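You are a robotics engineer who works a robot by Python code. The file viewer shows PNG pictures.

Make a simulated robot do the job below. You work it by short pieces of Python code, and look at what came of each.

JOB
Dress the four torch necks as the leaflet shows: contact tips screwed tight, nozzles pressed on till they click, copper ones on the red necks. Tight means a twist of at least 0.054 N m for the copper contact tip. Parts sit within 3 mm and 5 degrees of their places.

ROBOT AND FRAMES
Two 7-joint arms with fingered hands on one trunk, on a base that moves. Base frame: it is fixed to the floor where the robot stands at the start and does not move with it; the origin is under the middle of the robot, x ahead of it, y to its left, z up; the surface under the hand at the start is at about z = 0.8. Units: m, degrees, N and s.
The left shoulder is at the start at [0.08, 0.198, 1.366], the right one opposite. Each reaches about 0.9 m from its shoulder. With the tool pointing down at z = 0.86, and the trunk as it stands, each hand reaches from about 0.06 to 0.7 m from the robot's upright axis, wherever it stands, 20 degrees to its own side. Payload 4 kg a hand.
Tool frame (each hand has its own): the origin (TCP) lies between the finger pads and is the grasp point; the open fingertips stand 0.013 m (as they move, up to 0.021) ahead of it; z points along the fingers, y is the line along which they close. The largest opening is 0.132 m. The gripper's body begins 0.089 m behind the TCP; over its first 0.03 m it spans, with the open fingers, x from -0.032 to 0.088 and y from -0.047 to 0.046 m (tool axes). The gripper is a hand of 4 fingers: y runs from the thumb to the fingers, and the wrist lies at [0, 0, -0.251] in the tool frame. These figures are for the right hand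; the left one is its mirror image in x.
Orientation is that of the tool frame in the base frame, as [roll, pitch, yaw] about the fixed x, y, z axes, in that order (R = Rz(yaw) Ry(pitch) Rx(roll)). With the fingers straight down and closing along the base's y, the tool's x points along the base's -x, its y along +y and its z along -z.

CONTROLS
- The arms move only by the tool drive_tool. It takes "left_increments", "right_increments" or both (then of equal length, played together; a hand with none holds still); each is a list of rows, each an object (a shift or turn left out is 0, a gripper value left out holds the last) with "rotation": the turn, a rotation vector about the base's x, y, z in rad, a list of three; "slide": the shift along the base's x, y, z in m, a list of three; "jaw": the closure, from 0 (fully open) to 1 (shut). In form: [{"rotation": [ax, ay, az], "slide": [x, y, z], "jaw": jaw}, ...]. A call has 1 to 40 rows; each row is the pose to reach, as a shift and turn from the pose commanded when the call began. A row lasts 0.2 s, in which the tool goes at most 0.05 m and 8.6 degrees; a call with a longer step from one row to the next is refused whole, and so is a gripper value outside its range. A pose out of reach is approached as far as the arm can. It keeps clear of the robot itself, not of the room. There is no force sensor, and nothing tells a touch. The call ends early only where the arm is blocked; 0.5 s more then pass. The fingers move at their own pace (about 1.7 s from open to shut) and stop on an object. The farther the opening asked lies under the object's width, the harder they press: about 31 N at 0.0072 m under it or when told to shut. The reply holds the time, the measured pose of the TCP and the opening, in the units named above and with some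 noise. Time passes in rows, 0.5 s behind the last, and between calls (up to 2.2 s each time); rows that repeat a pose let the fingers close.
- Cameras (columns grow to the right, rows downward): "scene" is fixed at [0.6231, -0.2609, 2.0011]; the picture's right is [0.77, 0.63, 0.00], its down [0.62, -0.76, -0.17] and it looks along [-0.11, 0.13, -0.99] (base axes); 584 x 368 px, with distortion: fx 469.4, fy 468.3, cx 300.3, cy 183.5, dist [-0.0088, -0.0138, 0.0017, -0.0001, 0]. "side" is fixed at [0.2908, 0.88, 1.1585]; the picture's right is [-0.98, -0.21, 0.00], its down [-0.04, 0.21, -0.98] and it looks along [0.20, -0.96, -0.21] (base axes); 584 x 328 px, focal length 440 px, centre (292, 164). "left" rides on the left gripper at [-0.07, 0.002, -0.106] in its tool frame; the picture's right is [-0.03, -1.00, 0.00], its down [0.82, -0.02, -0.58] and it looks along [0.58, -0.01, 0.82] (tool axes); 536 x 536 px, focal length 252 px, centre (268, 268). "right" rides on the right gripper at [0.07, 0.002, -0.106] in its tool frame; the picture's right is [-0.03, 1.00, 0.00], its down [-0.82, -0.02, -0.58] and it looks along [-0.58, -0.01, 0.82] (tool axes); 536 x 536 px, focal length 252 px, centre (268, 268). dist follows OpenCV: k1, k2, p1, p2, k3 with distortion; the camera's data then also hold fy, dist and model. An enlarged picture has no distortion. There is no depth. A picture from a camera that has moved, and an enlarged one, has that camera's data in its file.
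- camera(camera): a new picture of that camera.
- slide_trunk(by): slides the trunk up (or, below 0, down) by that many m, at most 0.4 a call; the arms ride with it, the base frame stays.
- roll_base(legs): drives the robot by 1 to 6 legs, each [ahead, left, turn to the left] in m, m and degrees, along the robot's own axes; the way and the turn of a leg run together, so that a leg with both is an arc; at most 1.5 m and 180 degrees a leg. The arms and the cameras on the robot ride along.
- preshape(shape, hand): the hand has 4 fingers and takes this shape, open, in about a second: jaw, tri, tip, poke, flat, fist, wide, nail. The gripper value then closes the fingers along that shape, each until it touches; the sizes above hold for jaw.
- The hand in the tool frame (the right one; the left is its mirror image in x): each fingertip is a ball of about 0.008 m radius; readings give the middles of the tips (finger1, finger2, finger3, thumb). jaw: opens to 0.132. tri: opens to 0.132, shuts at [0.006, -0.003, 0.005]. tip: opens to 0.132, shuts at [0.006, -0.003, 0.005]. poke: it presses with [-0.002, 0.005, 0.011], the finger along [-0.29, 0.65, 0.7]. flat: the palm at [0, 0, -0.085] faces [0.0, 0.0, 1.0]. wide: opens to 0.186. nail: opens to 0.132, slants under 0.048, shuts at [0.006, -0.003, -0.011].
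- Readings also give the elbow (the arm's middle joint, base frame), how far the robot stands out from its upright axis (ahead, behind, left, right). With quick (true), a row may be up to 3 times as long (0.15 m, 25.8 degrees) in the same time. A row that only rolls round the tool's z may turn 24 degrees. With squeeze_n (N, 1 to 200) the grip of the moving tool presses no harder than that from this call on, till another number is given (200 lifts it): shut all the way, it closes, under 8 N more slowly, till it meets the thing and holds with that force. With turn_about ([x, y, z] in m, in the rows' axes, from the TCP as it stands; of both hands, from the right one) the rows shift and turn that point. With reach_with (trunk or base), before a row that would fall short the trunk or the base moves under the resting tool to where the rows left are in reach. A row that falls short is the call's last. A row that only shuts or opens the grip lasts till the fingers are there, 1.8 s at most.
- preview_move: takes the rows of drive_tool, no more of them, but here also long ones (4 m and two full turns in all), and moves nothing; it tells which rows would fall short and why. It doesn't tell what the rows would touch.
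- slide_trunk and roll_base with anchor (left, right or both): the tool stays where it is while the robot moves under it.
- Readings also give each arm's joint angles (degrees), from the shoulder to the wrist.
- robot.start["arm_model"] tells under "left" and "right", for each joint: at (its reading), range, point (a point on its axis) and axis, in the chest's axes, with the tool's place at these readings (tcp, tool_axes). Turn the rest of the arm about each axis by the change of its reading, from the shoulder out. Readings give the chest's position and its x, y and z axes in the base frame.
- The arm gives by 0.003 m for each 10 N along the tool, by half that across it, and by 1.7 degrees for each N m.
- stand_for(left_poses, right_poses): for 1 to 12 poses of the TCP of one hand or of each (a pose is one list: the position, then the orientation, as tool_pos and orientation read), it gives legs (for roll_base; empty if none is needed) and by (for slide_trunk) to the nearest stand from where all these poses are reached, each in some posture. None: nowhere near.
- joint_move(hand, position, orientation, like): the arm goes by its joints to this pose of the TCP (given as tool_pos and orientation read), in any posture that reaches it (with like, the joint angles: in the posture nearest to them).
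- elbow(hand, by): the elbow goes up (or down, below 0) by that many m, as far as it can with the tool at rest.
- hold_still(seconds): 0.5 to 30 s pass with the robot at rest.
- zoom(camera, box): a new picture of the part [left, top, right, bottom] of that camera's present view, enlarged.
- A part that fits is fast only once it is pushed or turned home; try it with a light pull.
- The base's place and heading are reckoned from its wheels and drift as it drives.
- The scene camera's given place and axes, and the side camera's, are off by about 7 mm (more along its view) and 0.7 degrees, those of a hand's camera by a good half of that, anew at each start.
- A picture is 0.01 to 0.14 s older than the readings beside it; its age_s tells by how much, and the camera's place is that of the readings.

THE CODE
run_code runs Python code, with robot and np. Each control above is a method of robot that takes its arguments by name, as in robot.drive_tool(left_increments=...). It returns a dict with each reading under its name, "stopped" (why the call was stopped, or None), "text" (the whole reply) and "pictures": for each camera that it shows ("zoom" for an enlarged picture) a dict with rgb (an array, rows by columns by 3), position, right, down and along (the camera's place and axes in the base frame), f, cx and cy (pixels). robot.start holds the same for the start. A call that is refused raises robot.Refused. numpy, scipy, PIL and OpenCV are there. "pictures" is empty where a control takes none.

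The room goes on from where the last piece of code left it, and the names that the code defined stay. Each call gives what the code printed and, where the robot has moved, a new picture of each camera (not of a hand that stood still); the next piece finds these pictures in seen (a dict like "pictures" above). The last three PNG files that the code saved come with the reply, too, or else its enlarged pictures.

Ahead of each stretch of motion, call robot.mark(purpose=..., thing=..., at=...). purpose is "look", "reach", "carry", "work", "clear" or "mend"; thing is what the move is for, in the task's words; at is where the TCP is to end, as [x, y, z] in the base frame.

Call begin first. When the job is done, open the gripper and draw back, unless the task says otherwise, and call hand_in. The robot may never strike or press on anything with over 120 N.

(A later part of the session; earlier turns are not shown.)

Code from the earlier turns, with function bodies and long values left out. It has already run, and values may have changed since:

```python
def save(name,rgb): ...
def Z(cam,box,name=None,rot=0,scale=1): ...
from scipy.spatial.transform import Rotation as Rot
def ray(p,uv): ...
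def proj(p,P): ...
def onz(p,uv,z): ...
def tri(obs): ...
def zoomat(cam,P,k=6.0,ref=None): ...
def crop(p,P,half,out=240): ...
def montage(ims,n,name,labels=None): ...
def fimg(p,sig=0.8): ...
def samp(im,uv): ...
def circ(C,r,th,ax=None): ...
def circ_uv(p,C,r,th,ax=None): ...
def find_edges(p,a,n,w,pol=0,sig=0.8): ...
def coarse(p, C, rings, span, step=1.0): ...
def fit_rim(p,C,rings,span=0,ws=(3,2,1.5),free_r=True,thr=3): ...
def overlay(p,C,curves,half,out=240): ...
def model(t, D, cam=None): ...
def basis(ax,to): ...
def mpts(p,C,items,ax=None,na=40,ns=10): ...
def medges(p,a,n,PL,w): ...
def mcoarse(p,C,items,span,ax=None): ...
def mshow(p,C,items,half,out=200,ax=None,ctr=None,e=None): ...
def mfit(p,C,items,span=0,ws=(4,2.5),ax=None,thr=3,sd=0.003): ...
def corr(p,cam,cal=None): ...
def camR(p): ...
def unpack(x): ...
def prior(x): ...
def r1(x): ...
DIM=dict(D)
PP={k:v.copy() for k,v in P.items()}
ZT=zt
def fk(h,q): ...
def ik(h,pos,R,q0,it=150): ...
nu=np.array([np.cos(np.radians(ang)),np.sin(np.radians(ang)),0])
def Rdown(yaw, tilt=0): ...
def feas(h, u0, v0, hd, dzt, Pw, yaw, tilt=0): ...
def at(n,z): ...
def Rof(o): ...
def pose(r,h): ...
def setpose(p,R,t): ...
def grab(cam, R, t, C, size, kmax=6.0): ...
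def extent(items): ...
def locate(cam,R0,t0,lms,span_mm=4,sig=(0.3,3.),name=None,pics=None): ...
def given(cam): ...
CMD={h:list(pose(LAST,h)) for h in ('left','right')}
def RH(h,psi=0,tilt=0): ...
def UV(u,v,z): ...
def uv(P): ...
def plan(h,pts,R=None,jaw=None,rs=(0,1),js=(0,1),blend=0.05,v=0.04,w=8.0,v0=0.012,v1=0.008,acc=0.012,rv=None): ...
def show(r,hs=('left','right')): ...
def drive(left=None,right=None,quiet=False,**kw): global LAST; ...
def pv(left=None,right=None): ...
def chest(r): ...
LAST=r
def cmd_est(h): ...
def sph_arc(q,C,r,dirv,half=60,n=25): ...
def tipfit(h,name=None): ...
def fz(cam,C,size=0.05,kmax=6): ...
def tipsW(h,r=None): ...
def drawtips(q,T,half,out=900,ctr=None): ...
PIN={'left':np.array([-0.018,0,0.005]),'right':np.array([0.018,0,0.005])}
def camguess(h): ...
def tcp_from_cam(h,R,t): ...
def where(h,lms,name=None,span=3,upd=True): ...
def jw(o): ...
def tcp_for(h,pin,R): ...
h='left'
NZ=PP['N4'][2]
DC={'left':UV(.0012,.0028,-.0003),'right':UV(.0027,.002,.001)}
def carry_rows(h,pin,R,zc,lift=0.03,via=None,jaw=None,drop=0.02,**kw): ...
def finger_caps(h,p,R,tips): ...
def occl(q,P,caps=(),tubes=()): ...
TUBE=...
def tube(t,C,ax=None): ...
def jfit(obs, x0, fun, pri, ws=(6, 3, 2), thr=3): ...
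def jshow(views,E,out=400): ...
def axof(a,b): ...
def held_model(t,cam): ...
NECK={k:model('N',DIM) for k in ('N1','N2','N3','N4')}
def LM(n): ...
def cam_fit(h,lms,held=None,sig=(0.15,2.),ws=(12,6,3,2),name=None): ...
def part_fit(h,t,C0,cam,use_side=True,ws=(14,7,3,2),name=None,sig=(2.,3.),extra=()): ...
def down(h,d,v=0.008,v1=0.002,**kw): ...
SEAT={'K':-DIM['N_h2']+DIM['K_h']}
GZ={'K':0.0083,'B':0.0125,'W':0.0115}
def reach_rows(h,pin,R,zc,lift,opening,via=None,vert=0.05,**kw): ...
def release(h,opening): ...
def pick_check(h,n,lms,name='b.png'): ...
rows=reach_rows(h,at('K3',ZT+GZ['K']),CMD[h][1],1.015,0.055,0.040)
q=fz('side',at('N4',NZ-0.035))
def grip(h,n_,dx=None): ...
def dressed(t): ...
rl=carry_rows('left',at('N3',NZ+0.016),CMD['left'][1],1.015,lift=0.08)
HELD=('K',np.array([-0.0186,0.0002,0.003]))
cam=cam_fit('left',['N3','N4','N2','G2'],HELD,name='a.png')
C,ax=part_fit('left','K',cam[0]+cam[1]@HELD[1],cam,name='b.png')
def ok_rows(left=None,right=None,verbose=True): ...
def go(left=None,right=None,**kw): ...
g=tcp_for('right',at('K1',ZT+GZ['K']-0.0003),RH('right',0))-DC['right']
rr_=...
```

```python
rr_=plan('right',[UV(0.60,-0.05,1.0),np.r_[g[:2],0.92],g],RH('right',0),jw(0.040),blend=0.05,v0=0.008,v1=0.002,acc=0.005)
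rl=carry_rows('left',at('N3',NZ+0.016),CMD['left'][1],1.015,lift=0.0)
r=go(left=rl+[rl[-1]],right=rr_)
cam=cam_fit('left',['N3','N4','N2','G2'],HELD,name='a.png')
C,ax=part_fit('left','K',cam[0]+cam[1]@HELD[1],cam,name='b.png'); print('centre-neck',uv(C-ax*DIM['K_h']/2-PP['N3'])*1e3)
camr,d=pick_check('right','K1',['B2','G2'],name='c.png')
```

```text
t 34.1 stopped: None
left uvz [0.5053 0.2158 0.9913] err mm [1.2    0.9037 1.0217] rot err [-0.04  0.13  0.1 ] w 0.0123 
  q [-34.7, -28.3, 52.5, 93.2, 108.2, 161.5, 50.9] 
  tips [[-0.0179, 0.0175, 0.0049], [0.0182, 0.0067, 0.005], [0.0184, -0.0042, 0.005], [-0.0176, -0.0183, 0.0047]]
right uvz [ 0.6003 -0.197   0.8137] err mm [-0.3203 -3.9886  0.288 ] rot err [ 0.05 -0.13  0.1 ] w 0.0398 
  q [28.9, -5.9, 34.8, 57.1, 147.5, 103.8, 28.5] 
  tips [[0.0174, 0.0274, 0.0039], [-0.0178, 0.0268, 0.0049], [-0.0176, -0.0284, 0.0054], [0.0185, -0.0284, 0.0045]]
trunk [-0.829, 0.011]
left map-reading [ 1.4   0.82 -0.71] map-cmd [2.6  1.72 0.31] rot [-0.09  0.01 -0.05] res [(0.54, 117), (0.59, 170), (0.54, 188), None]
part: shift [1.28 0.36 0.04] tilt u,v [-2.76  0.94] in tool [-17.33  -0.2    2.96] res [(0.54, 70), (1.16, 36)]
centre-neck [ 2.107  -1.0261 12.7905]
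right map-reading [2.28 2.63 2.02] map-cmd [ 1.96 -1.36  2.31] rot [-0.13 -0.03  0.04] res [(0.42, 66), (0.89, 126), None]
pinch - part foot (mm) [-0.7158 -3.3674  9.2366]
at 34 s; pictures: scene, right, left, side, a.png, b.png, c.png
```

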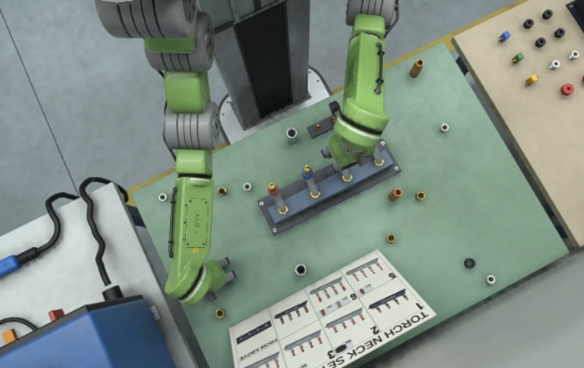

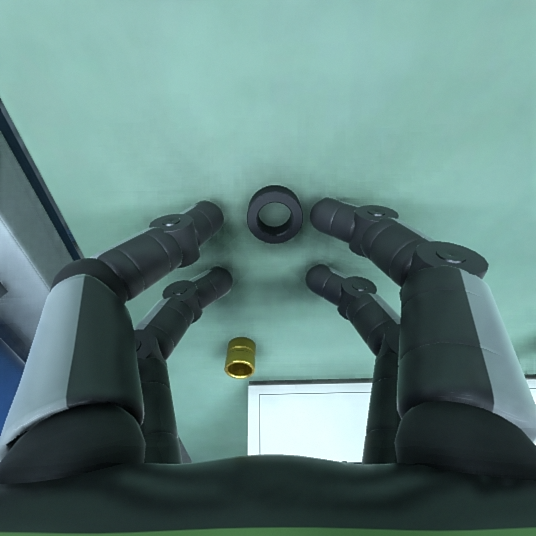

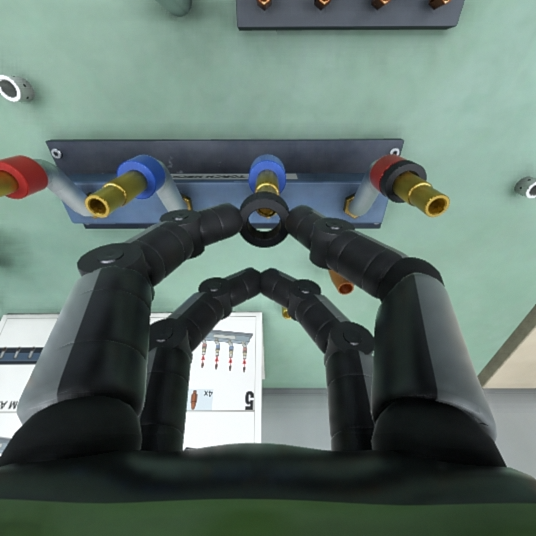

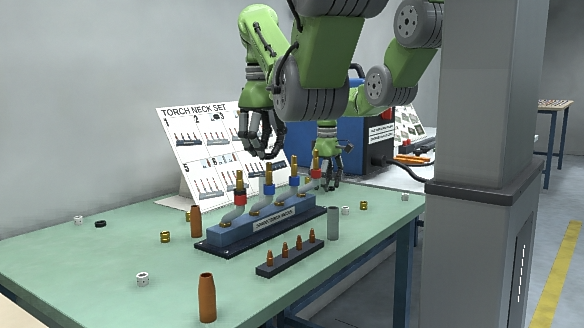

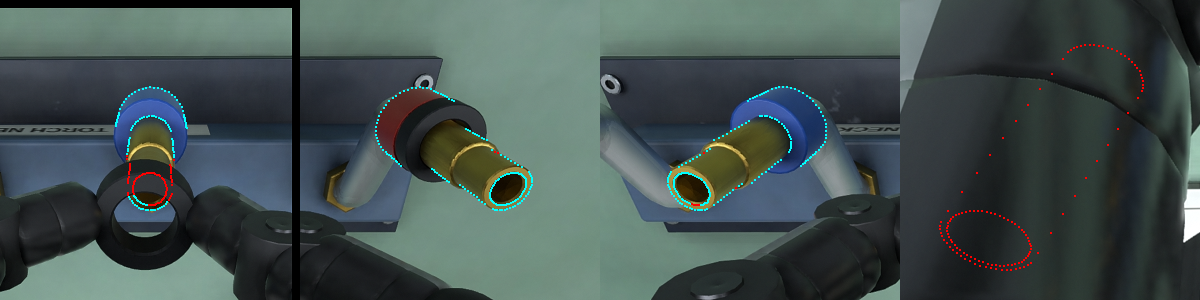

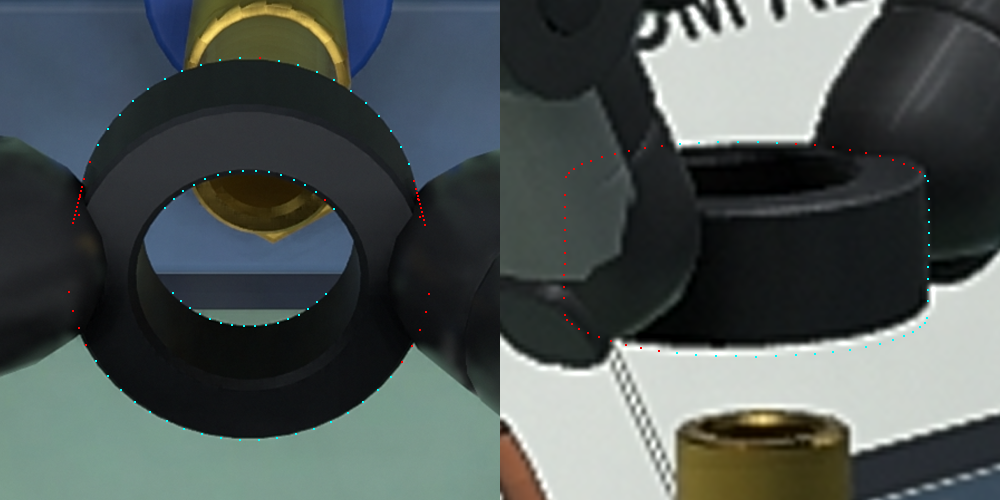

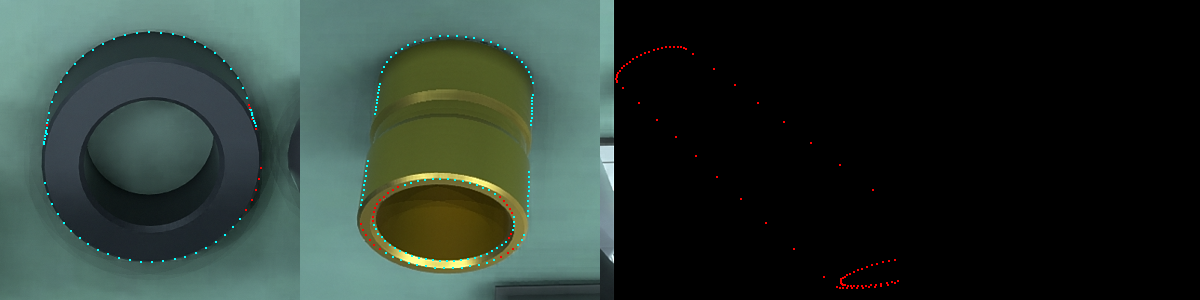

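```python
print(uv(np.array(LAST['chest position'])),LAST['chest axes'],LAST['robot x, y, heading'])
print(uv(cmd_est('right')-CMD['right'][0])*1e3,uv(cmd_est('left')-CMD['left'][0])*1e3)
cam=cam_fit('left',['N3','N4','N2'],HELD)
C,ax=part_fit('left','K',cam[0]+cam[1]@HELD[1],cam,name='b.png',sig=(3,4)); print('centre-neck',uv(C-ax*DIM['K_h']/2-PP['N3'])*1e3)
C2,ax2=part_fit('left','K',cam[0]+cam[1]@HELD[1],cam,use_side=False); print('centre-neck',uv(C2-ax2*DIM['K_h']/2-PP['N3'])*1e3)
q=fz('side',PP['N3']); it=held_model('K','side'); print(uv(mfit(q,C,it[1:],ws=(4,2),sd=1e-4)[0]-C)*1e3, uv(mfit(q,PP['N3'],NECK['N3'],ws=(4,2),sd=1e-4)[0]-PP['N3'])*1e3,q['age_s'])
camr,d=pick_check('right','K1',['B2'],name=None)
```

```text
[0.1725 0.1925 1.4191] [[0.9092, -0.4163, -0.001], [0.4163, 0.9092, 0.0006], [0.0007, -0.0009, 1.0]] [0.2356, 0.107, -24.6]
[-0.4734 -1.577  -0.6536] [-0.0361 -0.0098  0.0384]
left map-reading [ 1.4   0.82 -0.71] map-cmd [2.6  1.72 0.31] rot [-0.09  0.01 -0.05] res [(0.52, 117), (0.57, 169), (0.55, 188)]
part: shift [1.26 0.39 0.03] tilt u,v [-2.87  1.17] in tool [-17.35  -0.23   2.96] res [(0.5, 66), (1.18, 36)]
centre-neck [ 2.0916 -1.0225 12.7902]
part: shift [ 1.38  0.4  -0.27] tilt u,v [-3.1   1.17] in tool [-17.23  -0.24   3.27] res [(0.53, 71)]
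centre-neck [ 2.2353 -1.0143 12.488 ]
[0.205  0.1214 0.2091] [-0.0281 -0.0515  0.1328] 0.126
right map-reading [2.28 2.63 2.02] map-cmd [ 1.96 -1.36  2.31] rot [-0.13 -0.04  0.04] res [(0.47, 66), (0.81, 126)]
pinch - part foot (mm) [-0.7171 -3.3674  9.2403]
at 34 s; pictures: scene, side, b.png
```

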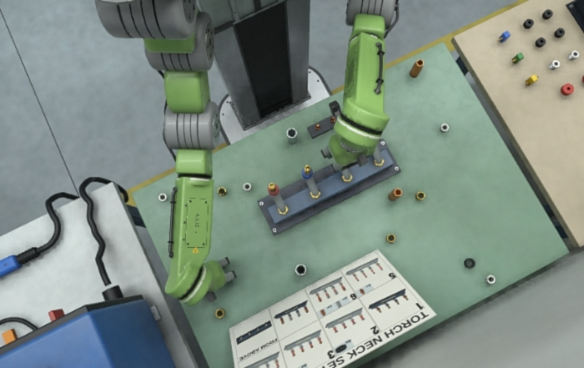

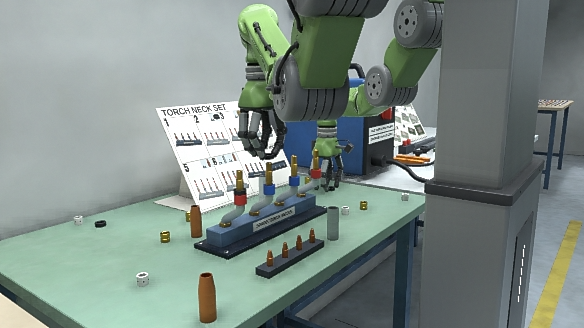

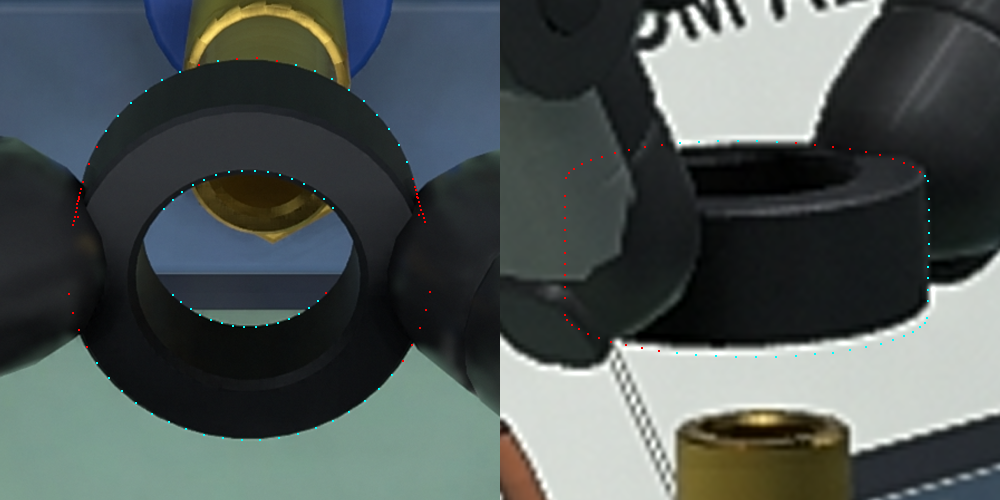

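```python
CMD['right'][0]=cmd_est('right')
def insert_rows(h,off,dz,v=0.008,first=0.004):
    p0=CMD[h][0]; g=p0+[-off[0],-off[1],dz]; a=np.r_[g[:2],p0[2]-first]
    return plan(h,[a,g],v=v,v0=0.002,v1=0.002,acc=0.0015,blend=0.002)
off=C-ax*DIM['K_h']/2-PP['N3']
rows=insert_rows('left',off,NZ+SEAT['K']-C[2]-0.0008); print(len(rows))
r=go(left=rows)
cam=cam_fit('left',['N3','N4','N2'],HELD)
C,ax=part_fit('left','K',cam[0]+cam[1]@HELD[1],cam,name='b.png',extra=[(PP['N3'],None,.0072,-1,.05)]); print('top-seat',uv(C-PP['N3']-[0,0,SEAT['K']])*1e3)
```

```text
11
t 36.6 stopped: None
left uvz [0.5018 0.2152 0.9347] err mm [-0.2152 -0.6309  1.6849] rot err [-0.04  0.13  0.2 ] w 0.0124 
  q [-34.9, -24.6, 39.1, 95.5, 124.7, 142.0, 67.5] 
  tips [[-0.0179, 0.0175, 0.0049], [0.0182, 0.0067, 0.005], [0.0184, -0.0042, 0.005], [-0.018, -0.0165, 0.0051]]
trunk [-0.829, 0.011]
left map-reading [1.84 3.04 0.36] map-cmd [1.63 2.4  2.05] rot [-0.16  0.04 -0.  ] res [(0.79, 136), (0.52, 151), (0.41, 116)]
part: shift [ 1.49  0.27 -0.35] tilt u,v [-0.33 -0.32] in tool [-17.12  -0.12   3.36] res [(0.49, 19), (0.26, 27)]
top-seat [-0.9744  0.6457  0.527 ]
at 37 s; pictures: scene, left, side, b.png
```

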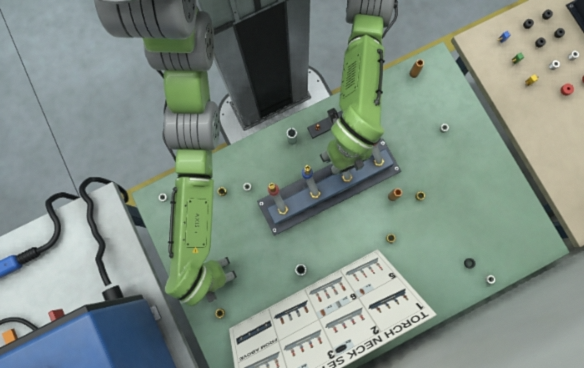

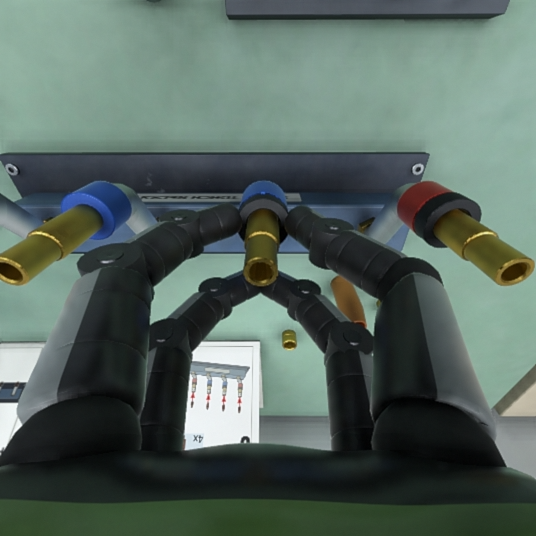

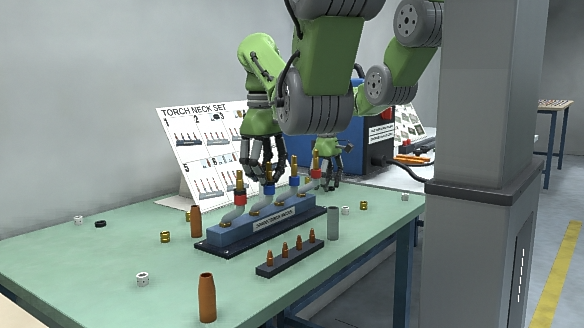

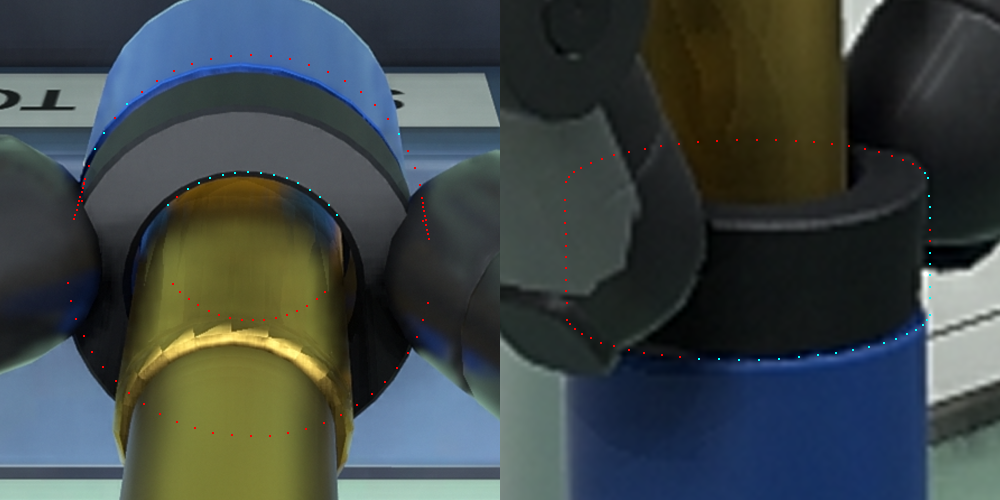

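```python
NECK['N3']=dressed('K')
h='left'
for psi,tilt,z in [(0,0,1.03),(0,0,1.0),(0,4,1.0),(0,4,0.97),(0,6,0.96),(0,8,0.93),(0,8,0.95)]:
    R=RH(h,psi,tilt); g=tcp_for(h,at('K4',z),R)-DC[h]; p0=CMD[h][0]
    rows=plan(h,[np.r_[p0[:2],1.015],UV(0.70,0.36,1.02),g],R,jw(.04),rs=(0.2,0.9),blend=[0.03,0.08])
    print(psi,tilt,z,len(rows),ok_rows(left=rows))
print(RH(h,0,10)[:,2]@nu)
```

```text
0 0 1.03 15 True
PREVIEW: left hand would fall short: row 15 (row 15: the arm is stretched; short by 0.004 m and 0.0 degrees; the last pose is in reach with the trunk moved by -0.05 m; with reach_with the robot looks for a place from which the rows are in reach)
0 0 1.0 15 False
0 4 1.0 15 True
0 4 0.97 15 True
0 6 0.96 15 True
0 8 0.93 15 True
0 8 0.95 15 True
0.17364817766693036
at 37 s; pictures: scene, side
```

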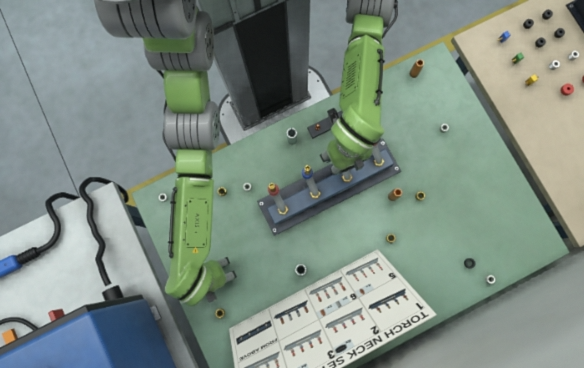

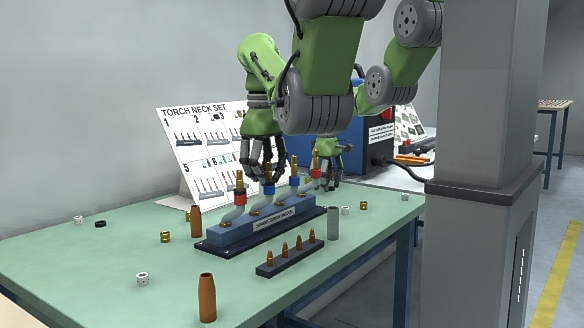

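```python
camr,d=pick_check('right','K1',['B2'],name=None); print(uv(pose(LAST,'right')[0]-CMD['right'][0])*1e3)
sh=UV(-d[0]+0.5,-d[1]-1.0,0)/1e3
robot.mark(purpose='reach',thing='black ring',at=(CMD['right'][0]+sh).tolist())
r=go(left=[{'jaw':jw(0.040)}],right=[{'slide':(sh*0.6+[0,0,0.001]).tolist()},{'slide':(sh+[0,0,0.0005]).tolist()},{'slide':(sh+[0,0,-0.0003]).tolist()}])
camr,d=pick_check('right','K1',['B2'],name=None)
Z('right',[190,150,350,310],'b.png',scale=1.5)
```

```text
right map-reading [2.39 2.61 2.08] map-cmd [2.51 0.51 3.13] rot [-0.18 -0.04  0.04] res [(0.52, 67), (0.88, 128)]
pinch - part foot (mm) [-0.6454 -3.0716  9.4165]
[ 0.1187 -2.0972  1.0417]
t 37.6 stopped: None
left uvz [0.5019 0.2166 0.9331] err mm [-0.0806  0.7518  0.0849] rot err [0.   0.22 0.1 ] w 0.0313 
  q [-34.8, -24.5, 38.9, 95.4, 124.8, 142.0, 67.5] 
  tips [[-0.0187, 0.0275, 0.0058], [0.0182, 0.0189, 0.0054], [0.0182, -0.0164, 0.005], [-0.0179, -0.027, 0.0051]]
right uvz [ 0.6007 -0.1936  0.8153] err mm [-0.5687 -1.0964  2.8417] rot err [ 0.09 -0.04  0.1 ] w 0.0404 
  q [28.7, -5.7, 34.5, 56.9, 147.6, 103.4, 29.0] 
  tips [[0.0178, 0.0289, 0.0047], [-0.0176, 0.028, 0.0054], [-0.0178, -0.0293, 0.005], [0.0185, -0.0284, 0.0045]]
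trunk [-0.829, 0.011]
right map-reading [2.2  0.87 0.62] map-cmd [ 1.63 -0.23  3.46] rot [-0.12 -0.08  0.01] res [(0.56, 64), (0.98, 127)]
pinch - part foot (mm) [-0.3875 -1.7451  9.472 ]
at 38 s; pictures: scene, left, side, b.png
```

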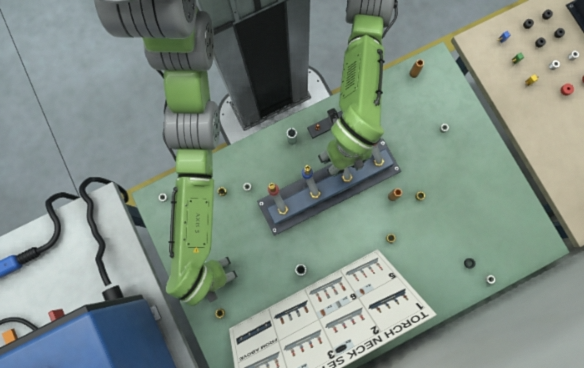

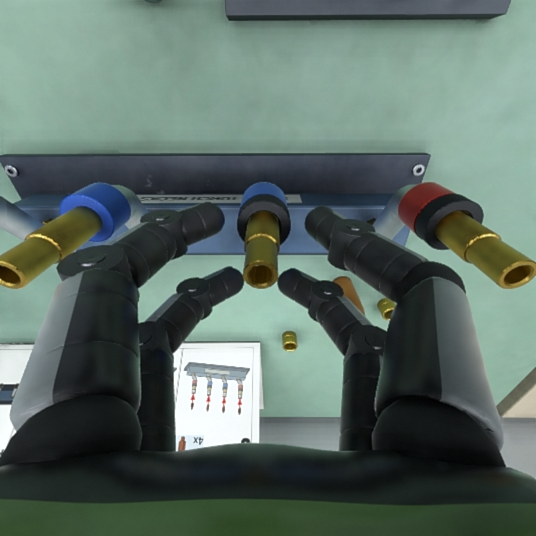

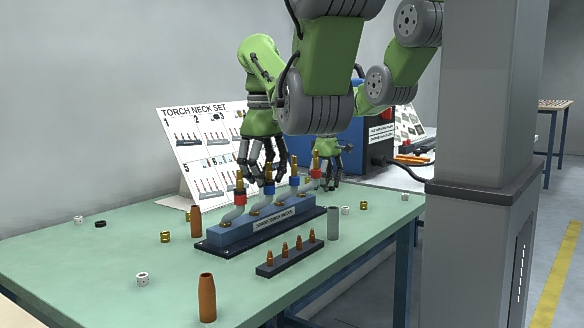

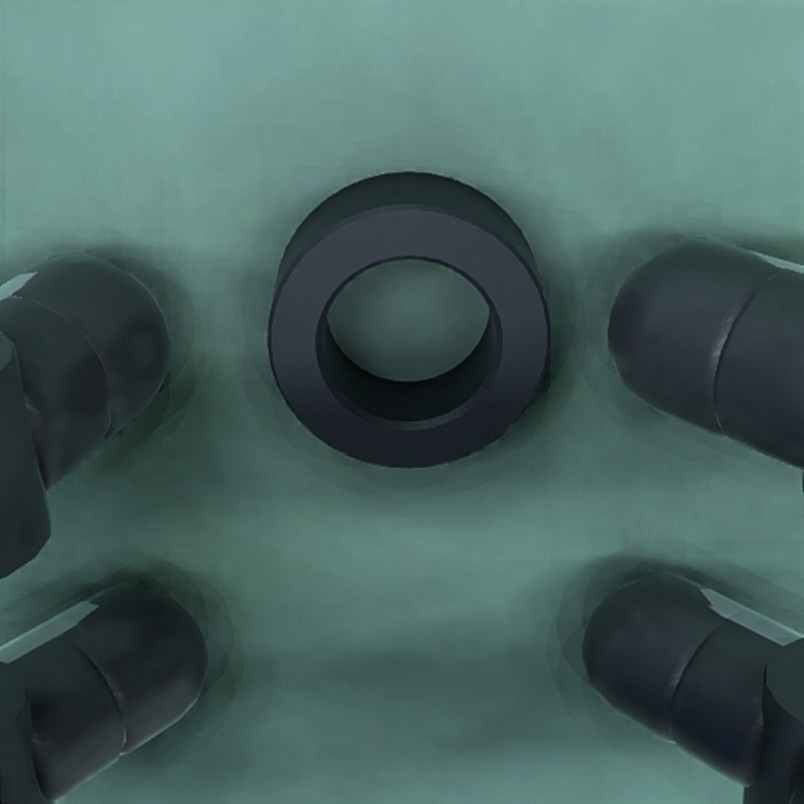

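```python
grip('right',10)
DC['right']=UV(.0022,.0010,.0015)
def slow_tail(rows,n=3,L=0.006):
    # stretch the last L metres over n extra rows so that the trunk's sway dies away during the approach
    S=np.array([x['slide'] for x in rows]); d=np.linalg.norm(S-S[-1],axis=1); i=int(np.max(np.where(d>L)[0])) if (d>L).any() else 0
    head=rows[:i+1]; a=S[i]; m=len(rows)-1-i+n; out=[]
    for k in range(1,m+1):
        f=1-(1-k/m)**2.5; x=dict(rows[-1]); x['slide']=(a+(S[-1]-a)*f).tolist(); out.append(x)
    return head+out
h='left'; R4=RH(h,25,4); g=tcp_for(h,at('K4',1.0),R4)-DC[h]; p0=CMD[h][0]
rl=plan(h,[np.r_[p0[:2],1.015],UV(0.70,0.35,1.02),g],R4,None,rs=(0.2,0.9),blend=[0.025,0.08],v0=0.008,v1=0.004,acc=0.005)
rr_=slow_tail(carry_rows('right',at('N1',NZ+0.016),CMD['right'][1],1.015,lift=0.08))
print(len(rl),len(rr_))
robot.mark(purpose='carry',thing='black ring',at=tcp_for('right',at('N1',NZ-0.040),CMD['right'][1]).tolist())
r=go(left=rl,right=rr_)
HELD=('K',np.array([0.018,0,0.003]))
cam=cam_fit('right',['N1','N2','N3','W2','B1'],HELD,name='a.png')
C,ax=part_fit('right','K',cam[0]+cam[1]@HELD[1],cam,name='b.png'); print('centre-neck',uv(C-ax*DIM['K_h']/2-PP['N1'])*1e3)
```

```text
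t 39.0 stopped: None
right uvz [ 0.6006 -0.193   0.8143] err mm [-0.7285 -0.5095  1.8417] rot err [ 0.  -0.  -0.1] w 0.0172 
  q [28.6, -5.6, 34.5, 56.9, 147.6, 103.5, 29.1] 
  tips [[0.0182, 0.0214, 0.0042], [-0.0178, 0.0126, 0.0047], [-0.0188, -0.0148, 0.005], [0.0174, -0.0176, 0.0061]]
trunk [-0.829, 0.011]
19 20
t 42.9 stopped: None
left uvz [0.7116 0.3486 1.0186] err mm [-166.3436  -54.8478   13.1566] rot err [ 0.61  1.46 -8.87] w 0.0391 
  q [-6.2, -2.3, 59.0, 54.6, 124.5, 140.2, 57.6] 
  tips [[-0.0182, 0.0282, 0.0053], [0.0173, 0.0286, 0.0044], [0.0179, -0.0283, 0.0048], [-0.0184, -0.0275, 0.0051]]
right uvz [ 0.538  -0.0519  1.0171] err mm [ 34.6184 -88.8268  27.5217] rot err [ 0. -0. -0.] w 0.0136 
  q [9.6, -38.6, 65.3, 91.2, 106.5, 163.1, 6.9] 
  tips [[0.0177, 0.0192, 0.0058], [-0.0185, 0.0052, 0.0045], [-0.0177, -0.0054, 0.0044], [0.0185, -0.0164, 0.0044]]
trunk [-0.829, 0.011]
Traceback (most recent call last):
  File "code41", line 16, in <module>
    r=go(left=rl,right=rr_)
  File "code35", line 17, in go
    if rows and np.linalg.norm(pose(r,h_)[0]-CMD[h_][0])>0.012: raise RuntimeError('fell short: '+r['text'])
                                                                ^^^^^^^^^^^^^^^^^^^^^^^^^^^^^^^^^^^^^^^^^^^^
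RuntimeError: fell short: t: 42.9
left_tool_pos: [0.7922, 0.0194, 1.0186]
left_orientation: [-179.5, -2.5, -8.6]
left_grip_width: 0.0391
left_shape: tri
left_fingertips: [[-0.0182, 0.0282, 0.0053], [0.0173, 0.0286, 0.0044], [0.0179, -0.0283, 0.0048], [-0.0184, -0.0275, 0.0051]]
left_joint angles: [-6.2, -2.3, 59.0, 54.6, 124.5, 140.2, 57.6]
left_elbow: [0.5217, 0.1717, 1.1948]
right_tool_pos: [0.4671, -0.2719, 1.0171]
right_orientation: [180.0, 0.0, 155.3]
right_grip_width: 0.0136
right_shape: jaw
right_fingertips: [[0.0177, 0.0192, 0.0058], [-0.0185, 0.0052, 0.0045], [-0.0177, -0.0054, 0.0044], [0.0185, -0.0164, 0.0044]]
right_joint angles: [9.6, -38.6, 65.3, 91.2, 106.5, 163.1, 6.9]
right_elbow: [0.2282, -0.1091, 1.1582]
right hand out of reach, approached as far as the arm can: row 11 (row 11: the arm would meet the robot's body; short by 0.01 m and 0.0 degrees)
left joints allow a turn about the tool's z of: [240.0, -130.0]
right joints allow a turn about the tool's z of: [160.0, 0.0]
trunk travel left (down, up): [-0.829, 0.011]
robot x, y, heading: [0.2356, 0.107, -24.6]
stands out: [0.591, 0.275, 0.275, 0.305]
chest position: [0.2397, 0.1021, 1.4229]
chest axes: [[0.9092, -0.4163, -0.0021], [0.4163, 0.9092, 0.0002], [0.0019, -0.0011, 1.0]]
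at 43 s; pictures: scene, right, left, side
```

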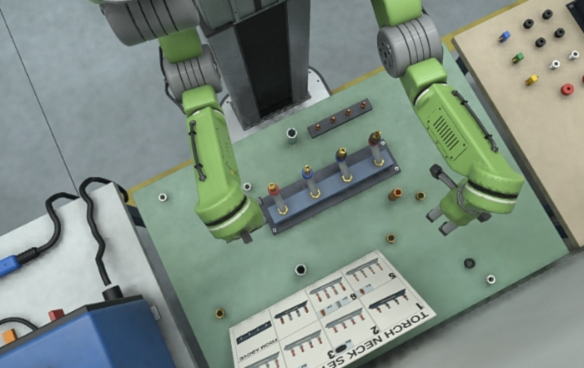

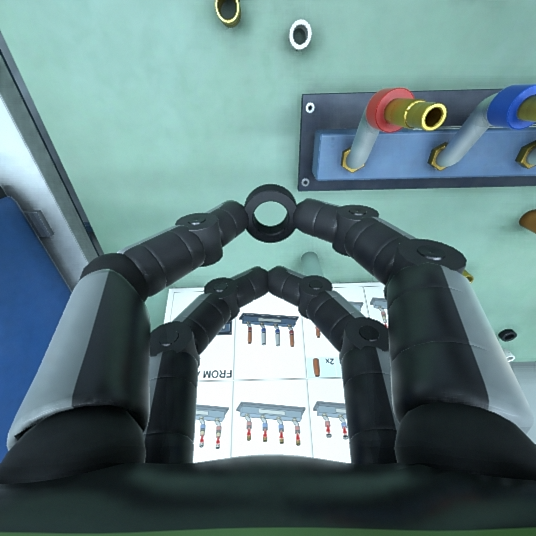

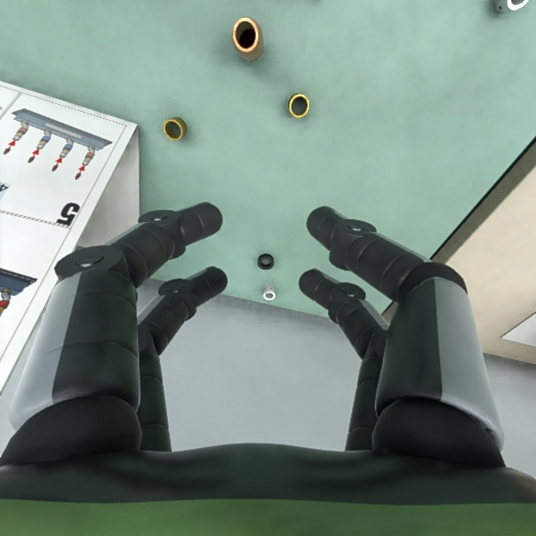

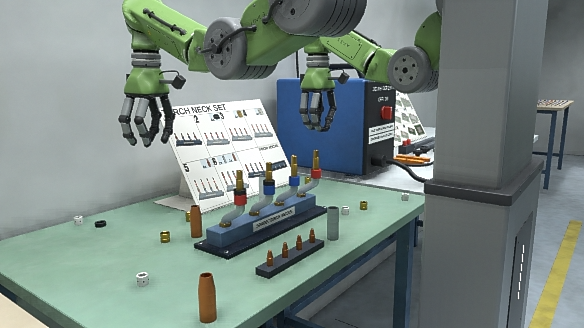

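```python
Rend=CMD['left'][1]; Rstart=Rot.from_rotvec(rl[-1]['rotation']).as_matrix().T@Rend
CMD['left'][1]=Rot.from_rotvec(rl[10]['rotation']).as_matrix()@Rstart
for hh in ('left','right'):
    CMD[hh][0]=cmd_est(hh); print(hh,uv(CMD[hh][0]),uv(pose(LAST,hh)[0]-CMD[hh][0])*1e3,np.degrees(Rot.from_matrix(pose(LAST,hh)[1]@CMD[hh][1].T).as_rotvec()))
g=tcp_for('left',at('K4',1.0),R4)-DC['left']
rl=plan('left',[g],R4,v0=0.008,v1=0.004,acc=0.005)
g=tcp_for('right',at('N1',NZ+0.016),CMD['right'][1])-DC['right']
rr_=slow_tail(plan('right',[UV(0.54,0.02,1.008),np.r_[g[:2],1.003],g],blend=[0.03,0.008],v0=0.006,v1=0.002,acc=0.005))
print(len(rl),len(rr_))
r=go(left=rl,right=rr_)
HELD=('K',np.array([0.018,0,0.003]))
cam=cam_fit('right',['N1','N2','N3','W2','B1'],HELD,name='a.png')
C,ax=part_fit('right','K',cam[0]+cam[1]@HELD[1],cam,name='b.png'); print('centre-neck',uv(C-ax*DIM['K_h']/2-PP['N1'])*1e3)
```

```text
left [0.7126 0.3496 1.0175] [-0.9859 -0.9341  1.1048] [ 0.3161  0.1462 -0.0113]
right [ 0.5402 -0.0512  1.0154] [-2.2344 -0.6344  1.7417] [ 0.     -0.     -0.0022]
10 12
t 46.4 stopped: None
left uvz [0.8774 0.4027 1.0067] err mm [-0.5888 -0.7405  1.2566] rot err [-0.3   0.2  -0.32] w 0.0391 
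  q [0.4, 53.9, 11.5, 26.1, 144.8, 106.6, 80.4] 
  tips [[-0.0182, 0.0282, 0.0053], [0.0173, 0.0286, 0.0044], [0.0179, -0.0283, 0.0048], [-0.0184, -0.0275, 0.0051]]
right uvz [0.5033 0.0392 0.9907] err mm [-0.0895  2.1977  1.1217] rot err [ 0. -0. -0.] w 0.0136 
  q [-9.4, -37.5, 48.8, 106.4, 107.2, 162.4, 26.6] 
  tips [[0.0177, 0.0192, 0.0058], [-0.0185, 0.0052, 0.0045], [-0.0177, -0.0054, 0.0044], [0.0185, -0.0164, 0.0044]]
trunk [-0.829, 0.011]
right map-reading [1.66 1.23 0.92] map-cmd [1.57 3.42 2.05] rot [ 0.18 -0.01 -0.  ] res [(0.7, 112), (0.6, 189), (0.43, 41), (0.52, 148), (0.81, 145)]
part: shift [-0.68  1.34 -0.49] tilt u,v [-2.93 -1.06] in tool [18.68  1.34  3.5 ] res [(0.58, 69), (0.57, 33)]
centre-neck [-1.0708  3.8544 13.3499]
at 46 s; pictures: scene, right, left, side, a.png, b.png
```

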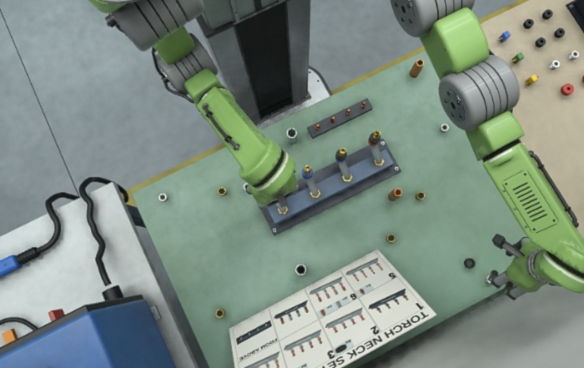

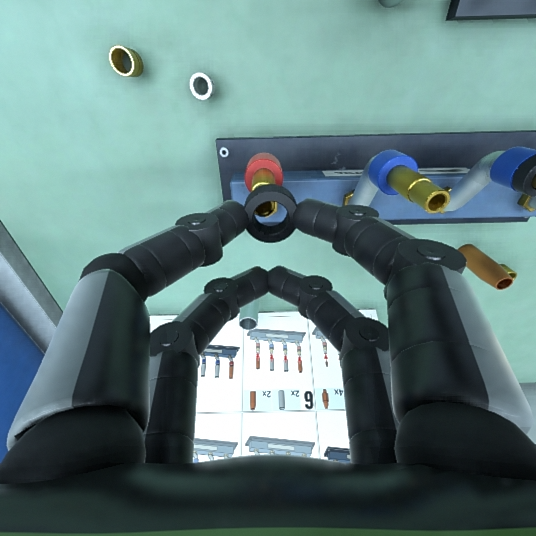

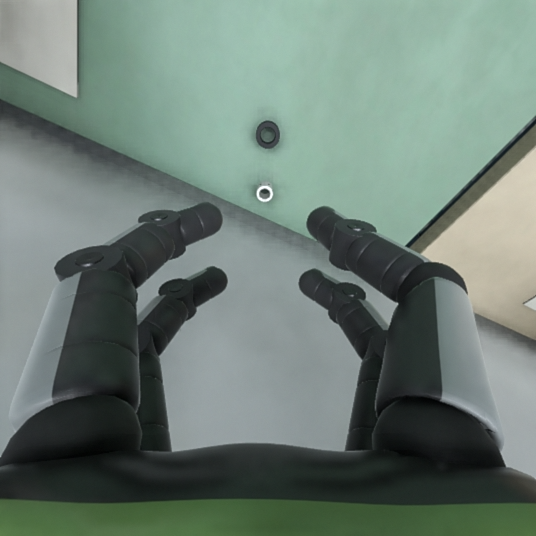

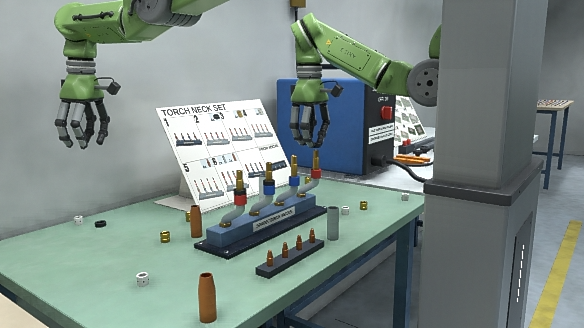

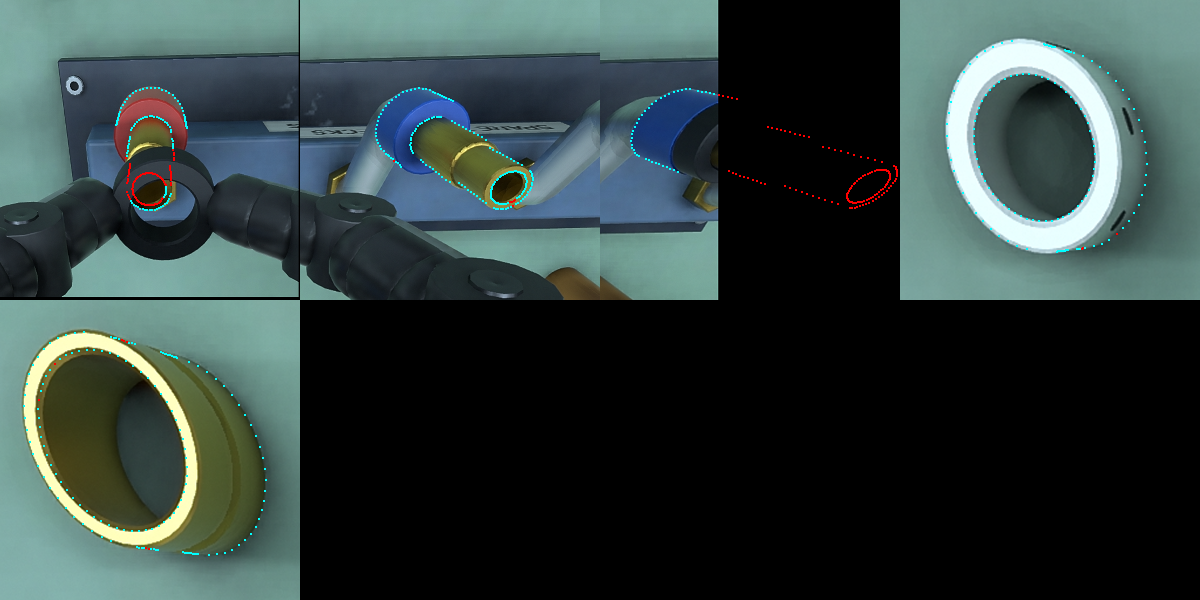

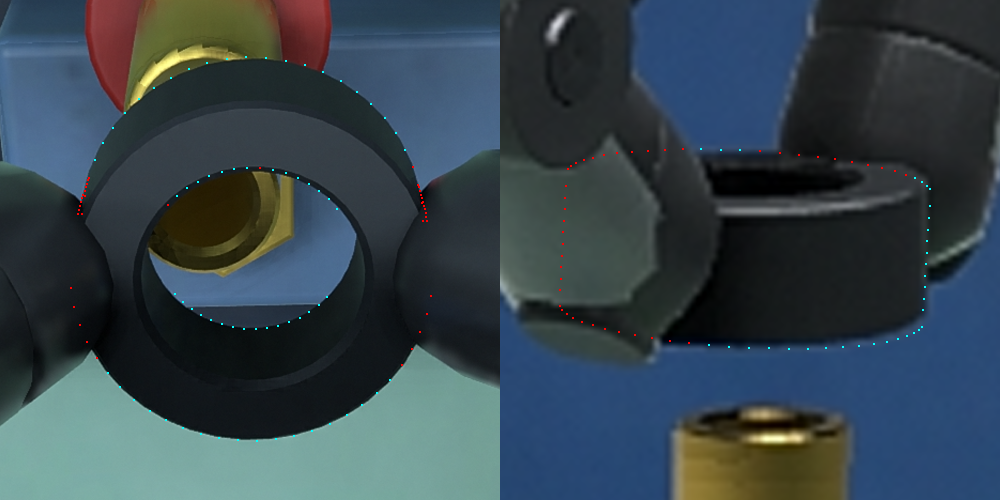

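```python
def meas(h,t,n,lms,held,name='b.png',extra=(),aname=None,**kw):
    cam=cam_fit(h,[n]+lms,(t,held),name=aname)
    C,ax=part_fit(h,t,cam[0]+cam[1]@held,cam,name=name,extra=extra,**kw); hh=DIM[TUBE[t][2]]
    bot=C-ax*hh; print('  top-neck',(uv(C-PP[n])*1e3).round(2),'bottom-neck',(uv(bot-PP[n])*1e3).round(2),'top-seat z',round((C[2]-NZ-SEAT[t])*1e3,2))
    return C,ax,cam[1].T@(C-cam[0]),cam
held=cam[1].T@(C-cam[0]); off=C-ax*DIM['K_h']/2-PP['N1']
s=np.array([-off[0],-off[1],-0.005])
r=go(right=[{'slide':(s*f).tolist()} for f in (0.45,0.8,1.0,1.0)])
C,ax,held,cam=meas('right','K','N1',['N2','W2','B1'],held)
off=C-ax*DIM['K_h']/2-PP['N1']
if np.linalg.norm(off[:2])<0.0016:
    r=go(right=insert_rows('right',off,NZ+SEAT['K']-C[2]-0.0008,first=0.002))
    C,ax,held,cam=meas('right','K','N1',['N2','W2','B1'],held,name='c.png',extra=[(PP['N1'],None,.0072,-1,.05)])
```

```text
t 47.2 stopped: None
right uvz [0.5044 0.0356 0.9851] err mm [-0.0685  2.4816  0.5217] rot err [ 0. -0. -0.] w 0.0136 
  q [-8.4, -37.4, 47.8, 105.9, 111.8, 157.4, 30.3] 
  tips [[0.0177, 0.0192, 0.0058], [-0.0185, 0.0052, 0.0045], [-0.0177, -0.0054, 0.0044], [0.0185, -0.0164, 0.0044]]
trunk [-0.833, 0.007]
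right map-reading [2.09 1.08 1.14] map-cmd [2.02 3.56 1.67] rot [ 0.21 -0.03 -0.  ] res [(0.78, 125), (0.48, 192), (0.6, 147), (0.82, 147)]
part: shift [-0.05  0.11  0.05] tilt u,v [-3.08 -0.28] in tool [18.73  1.45  3.45] res [(0.48, 71), (0.86, 31)]
  top-neck [ 0.15  0.16 12.79] bottom-neck [0.67 0.21 3.27] top-seat z 51.7
t 49.5 stopped: None
right uvz [0.5026 0.0332 0.9337] err mm [-1.4357  0.3096  1.6238] rot err [ 0. -0. -0.] w 0.0132 
  q [-8.3, -29.9, 30.6, 109.6, 124.1, 142.6, 42.5] 
  tips [[0.0177, 0.0192, 0.0058], [-0.0185, 0.0052, 0.0045], [-0.0177, -0.0054, 0.0044], [0.0185, -0.0164, 0.0044]]
trunk [-0.833, 0.007]
right map-reading [2.69 2.9  0.8 ] map-cmd [1.26 3.21 2.42] rot [ 0.14 -0.07  0.04] res [(0.95, 134), (0.31, 100), (0.58, 152), (0.69, 133)]
part: shift [0.16 0.15 0.52] tilt u,v [-1.99 -0.08] in tool [18.57  1.6   2.93] res [(0.37, 42), (0.52, 29)]
  top-neck [ -0.86  -0.22 -38.46] bottom-neck [ -0.53  -0.2  -47.98] top-seat z 0.46
at 49 s; pictures: scene, right, side, b.png, c.png
```

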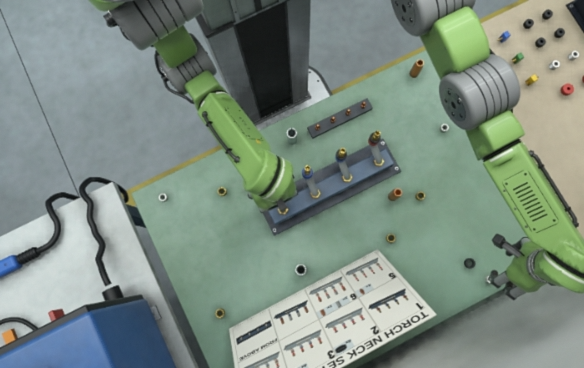

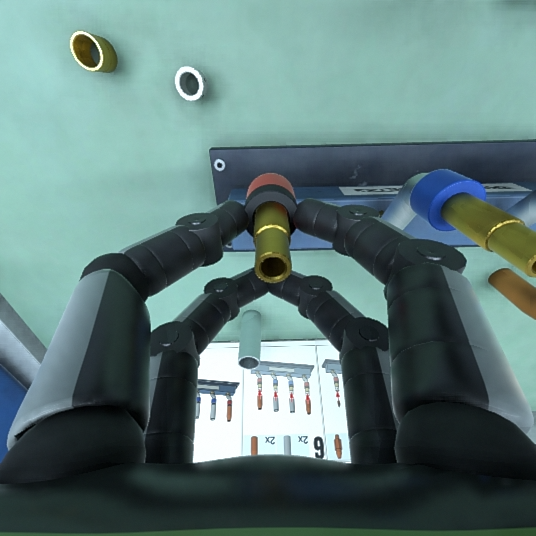

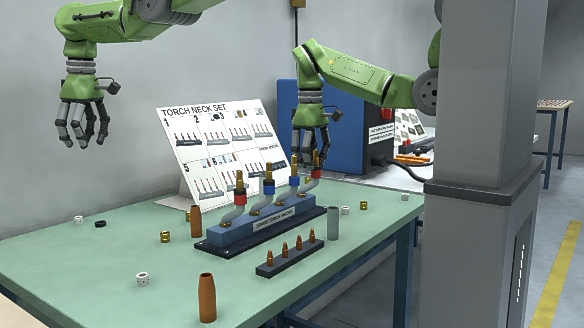

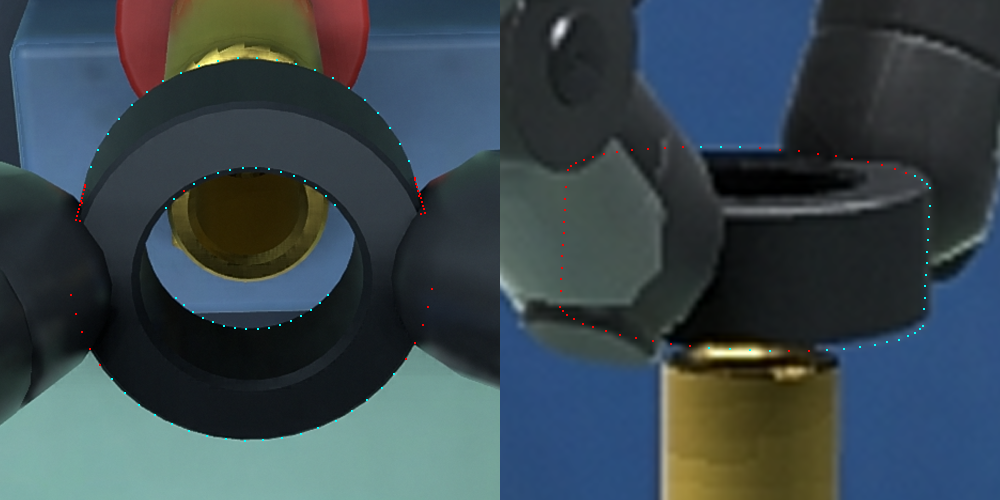

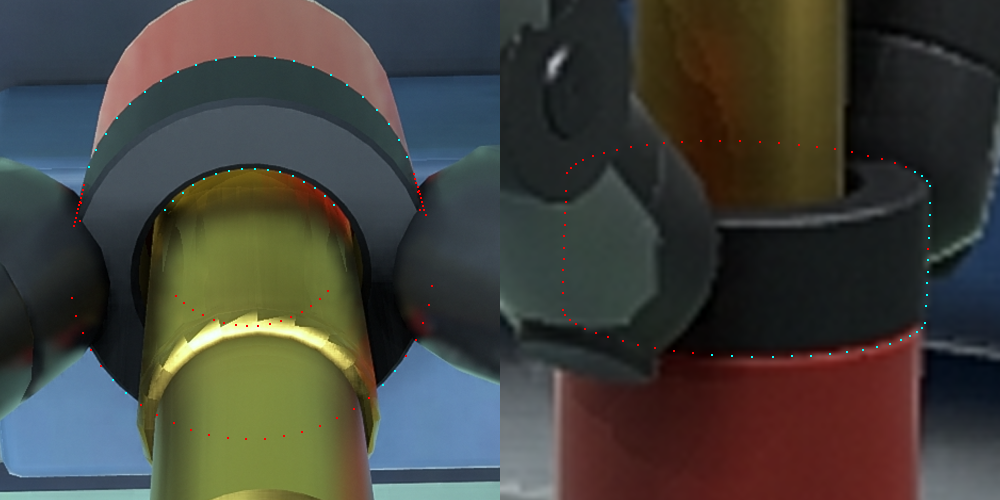

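```python
NECK['N1']=dressed('K')
def armq(h,pin,R,dz=0.0,q0=None):
    c,Rc=chest(LAST); c=c+[0,0,dz]; pos=Rc.T@(tcp_for(h,pin,R)-c); Rr=Rc.T@R
    best=(1e9,None)
    for q in ([q0] if q0 is not None else [])+[[-10,-38,50,100,110,155,30],[0,30,20,40,140,110,55]]:
        qq,e=ik(h,pos,Rr,np.array(q,float),60)
        if e<best[0]: best=(e,qq)
        if e<0.5: break
    return best
for h,n in (('right','N1'),('right','N2'),('right','N3'),('left','N4'),('left','N3'),('left','N1')):
    for z in (1.01,1.065):
        print(h,n,z,' | '.join('%d: %.0f %s'%(t,*(lambda e,q:(e,q.round(0).astype(int).tolist()))(*armq(h,at(n,z),RH(h,0,t)))) for t in (0,8,15)))
```

```text
right N1 1.01 0: 0 [-9, -44, 62, 100, 108, 162, 27] | 8: 0 [-11, -40, 46, 116, 116, 151, 37] | 15: 0 [-12, -42, 38, 125, 125, 136, 50]
right N1 1.065 0: 0 [-9, -58, 87, 89, 106, 164, 25] | 8: 0 [-11, -52, 69, 109, 106, 162, 27] | 15: 0 [-12, -46, 52, 124, 110, 155, 34]
right N2 1.01 0: 0 [-27, -37, 61, 94, 106, 164, 43] | 8: 0 [-31, -33, 45, 111, 108, 157, 51] | 15: 0 [-35, -34, 38, 119, 114, 144, 64]
right N2 1.065 0: 0 [-27, -51, 88, 81, 106, 164, 43] | 8: 0 [-31, -46, 72, 99, 101, 164, 44] | 15: 0 [-35, -41, 57, 114, 98, 161, 48]
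right N3 1.01 0: 0 [-41, -25, 58, 85, 106, 164, 57] | 8: 0 [-46, -22, 44, 101, 102, 161, 61] | 15: 0 [-50, -23, 39, 108, 105, 150, 72]
right N3 1.065 0: 0 [-41, -37, 86, 69, 106, 164, 57] | 8: 0 [-46, -35, 74, 85, 99, 164, 58] | 15: 0 [-50, -31, 61, 99, 93, 164, 58]
left N4 1.01 0: 0 [-18, -41, 61, 98, 106, 164, 34] | 8: 0 [-21, -38, 46, 115, 112, 154, 44] | 15: 0 [-24, -39, 38, 124, 120, 140, 57]
left N4 1.065 0: 0 [-18, -56, 88, 86, 106, 164, 34] | 8: 0 [-21, -49, 70, 105, 102, 164, 35] | 15: 0 [-24, -44, 54, 120, 104, 158, 41]
left N3 1.01 0: 0 [-34, -32, 61, 90, 106, 164, 50] | 8: 0 [-39, -28, 45, 106, 105, 159, 56] | 15: 0 [-43, -29, 39, 114, 109, 148, 68]
left N3 1.065 0: 0 [-34, -45, 88, 76, 106, 164, 50] | 8: 0 [-39, -42, 74, 93, 100, 164, 51] | 15: 0 [-43, -37, 59, 108, 94, 164, 52]
left N1 1.01 0: 0 [-54, 5, 35, 78, 106, 164, 70] | 8: 0 [-58, 2, 34, 84, 106, 156, 78] | 15: 0 [-62, -1, 34, 88, 105, 148, 85]
left N1 1.065 0: 0 [-54, -5, 66, 57, 106, 164, 70] | 8: 0 [-58, -6, 59, 70, 98, 164, 70] | 15: 0 [-62, -4, 49, 81, 91, 164, 70]
at 49 s; pictures: none, as the robot has not moved
```

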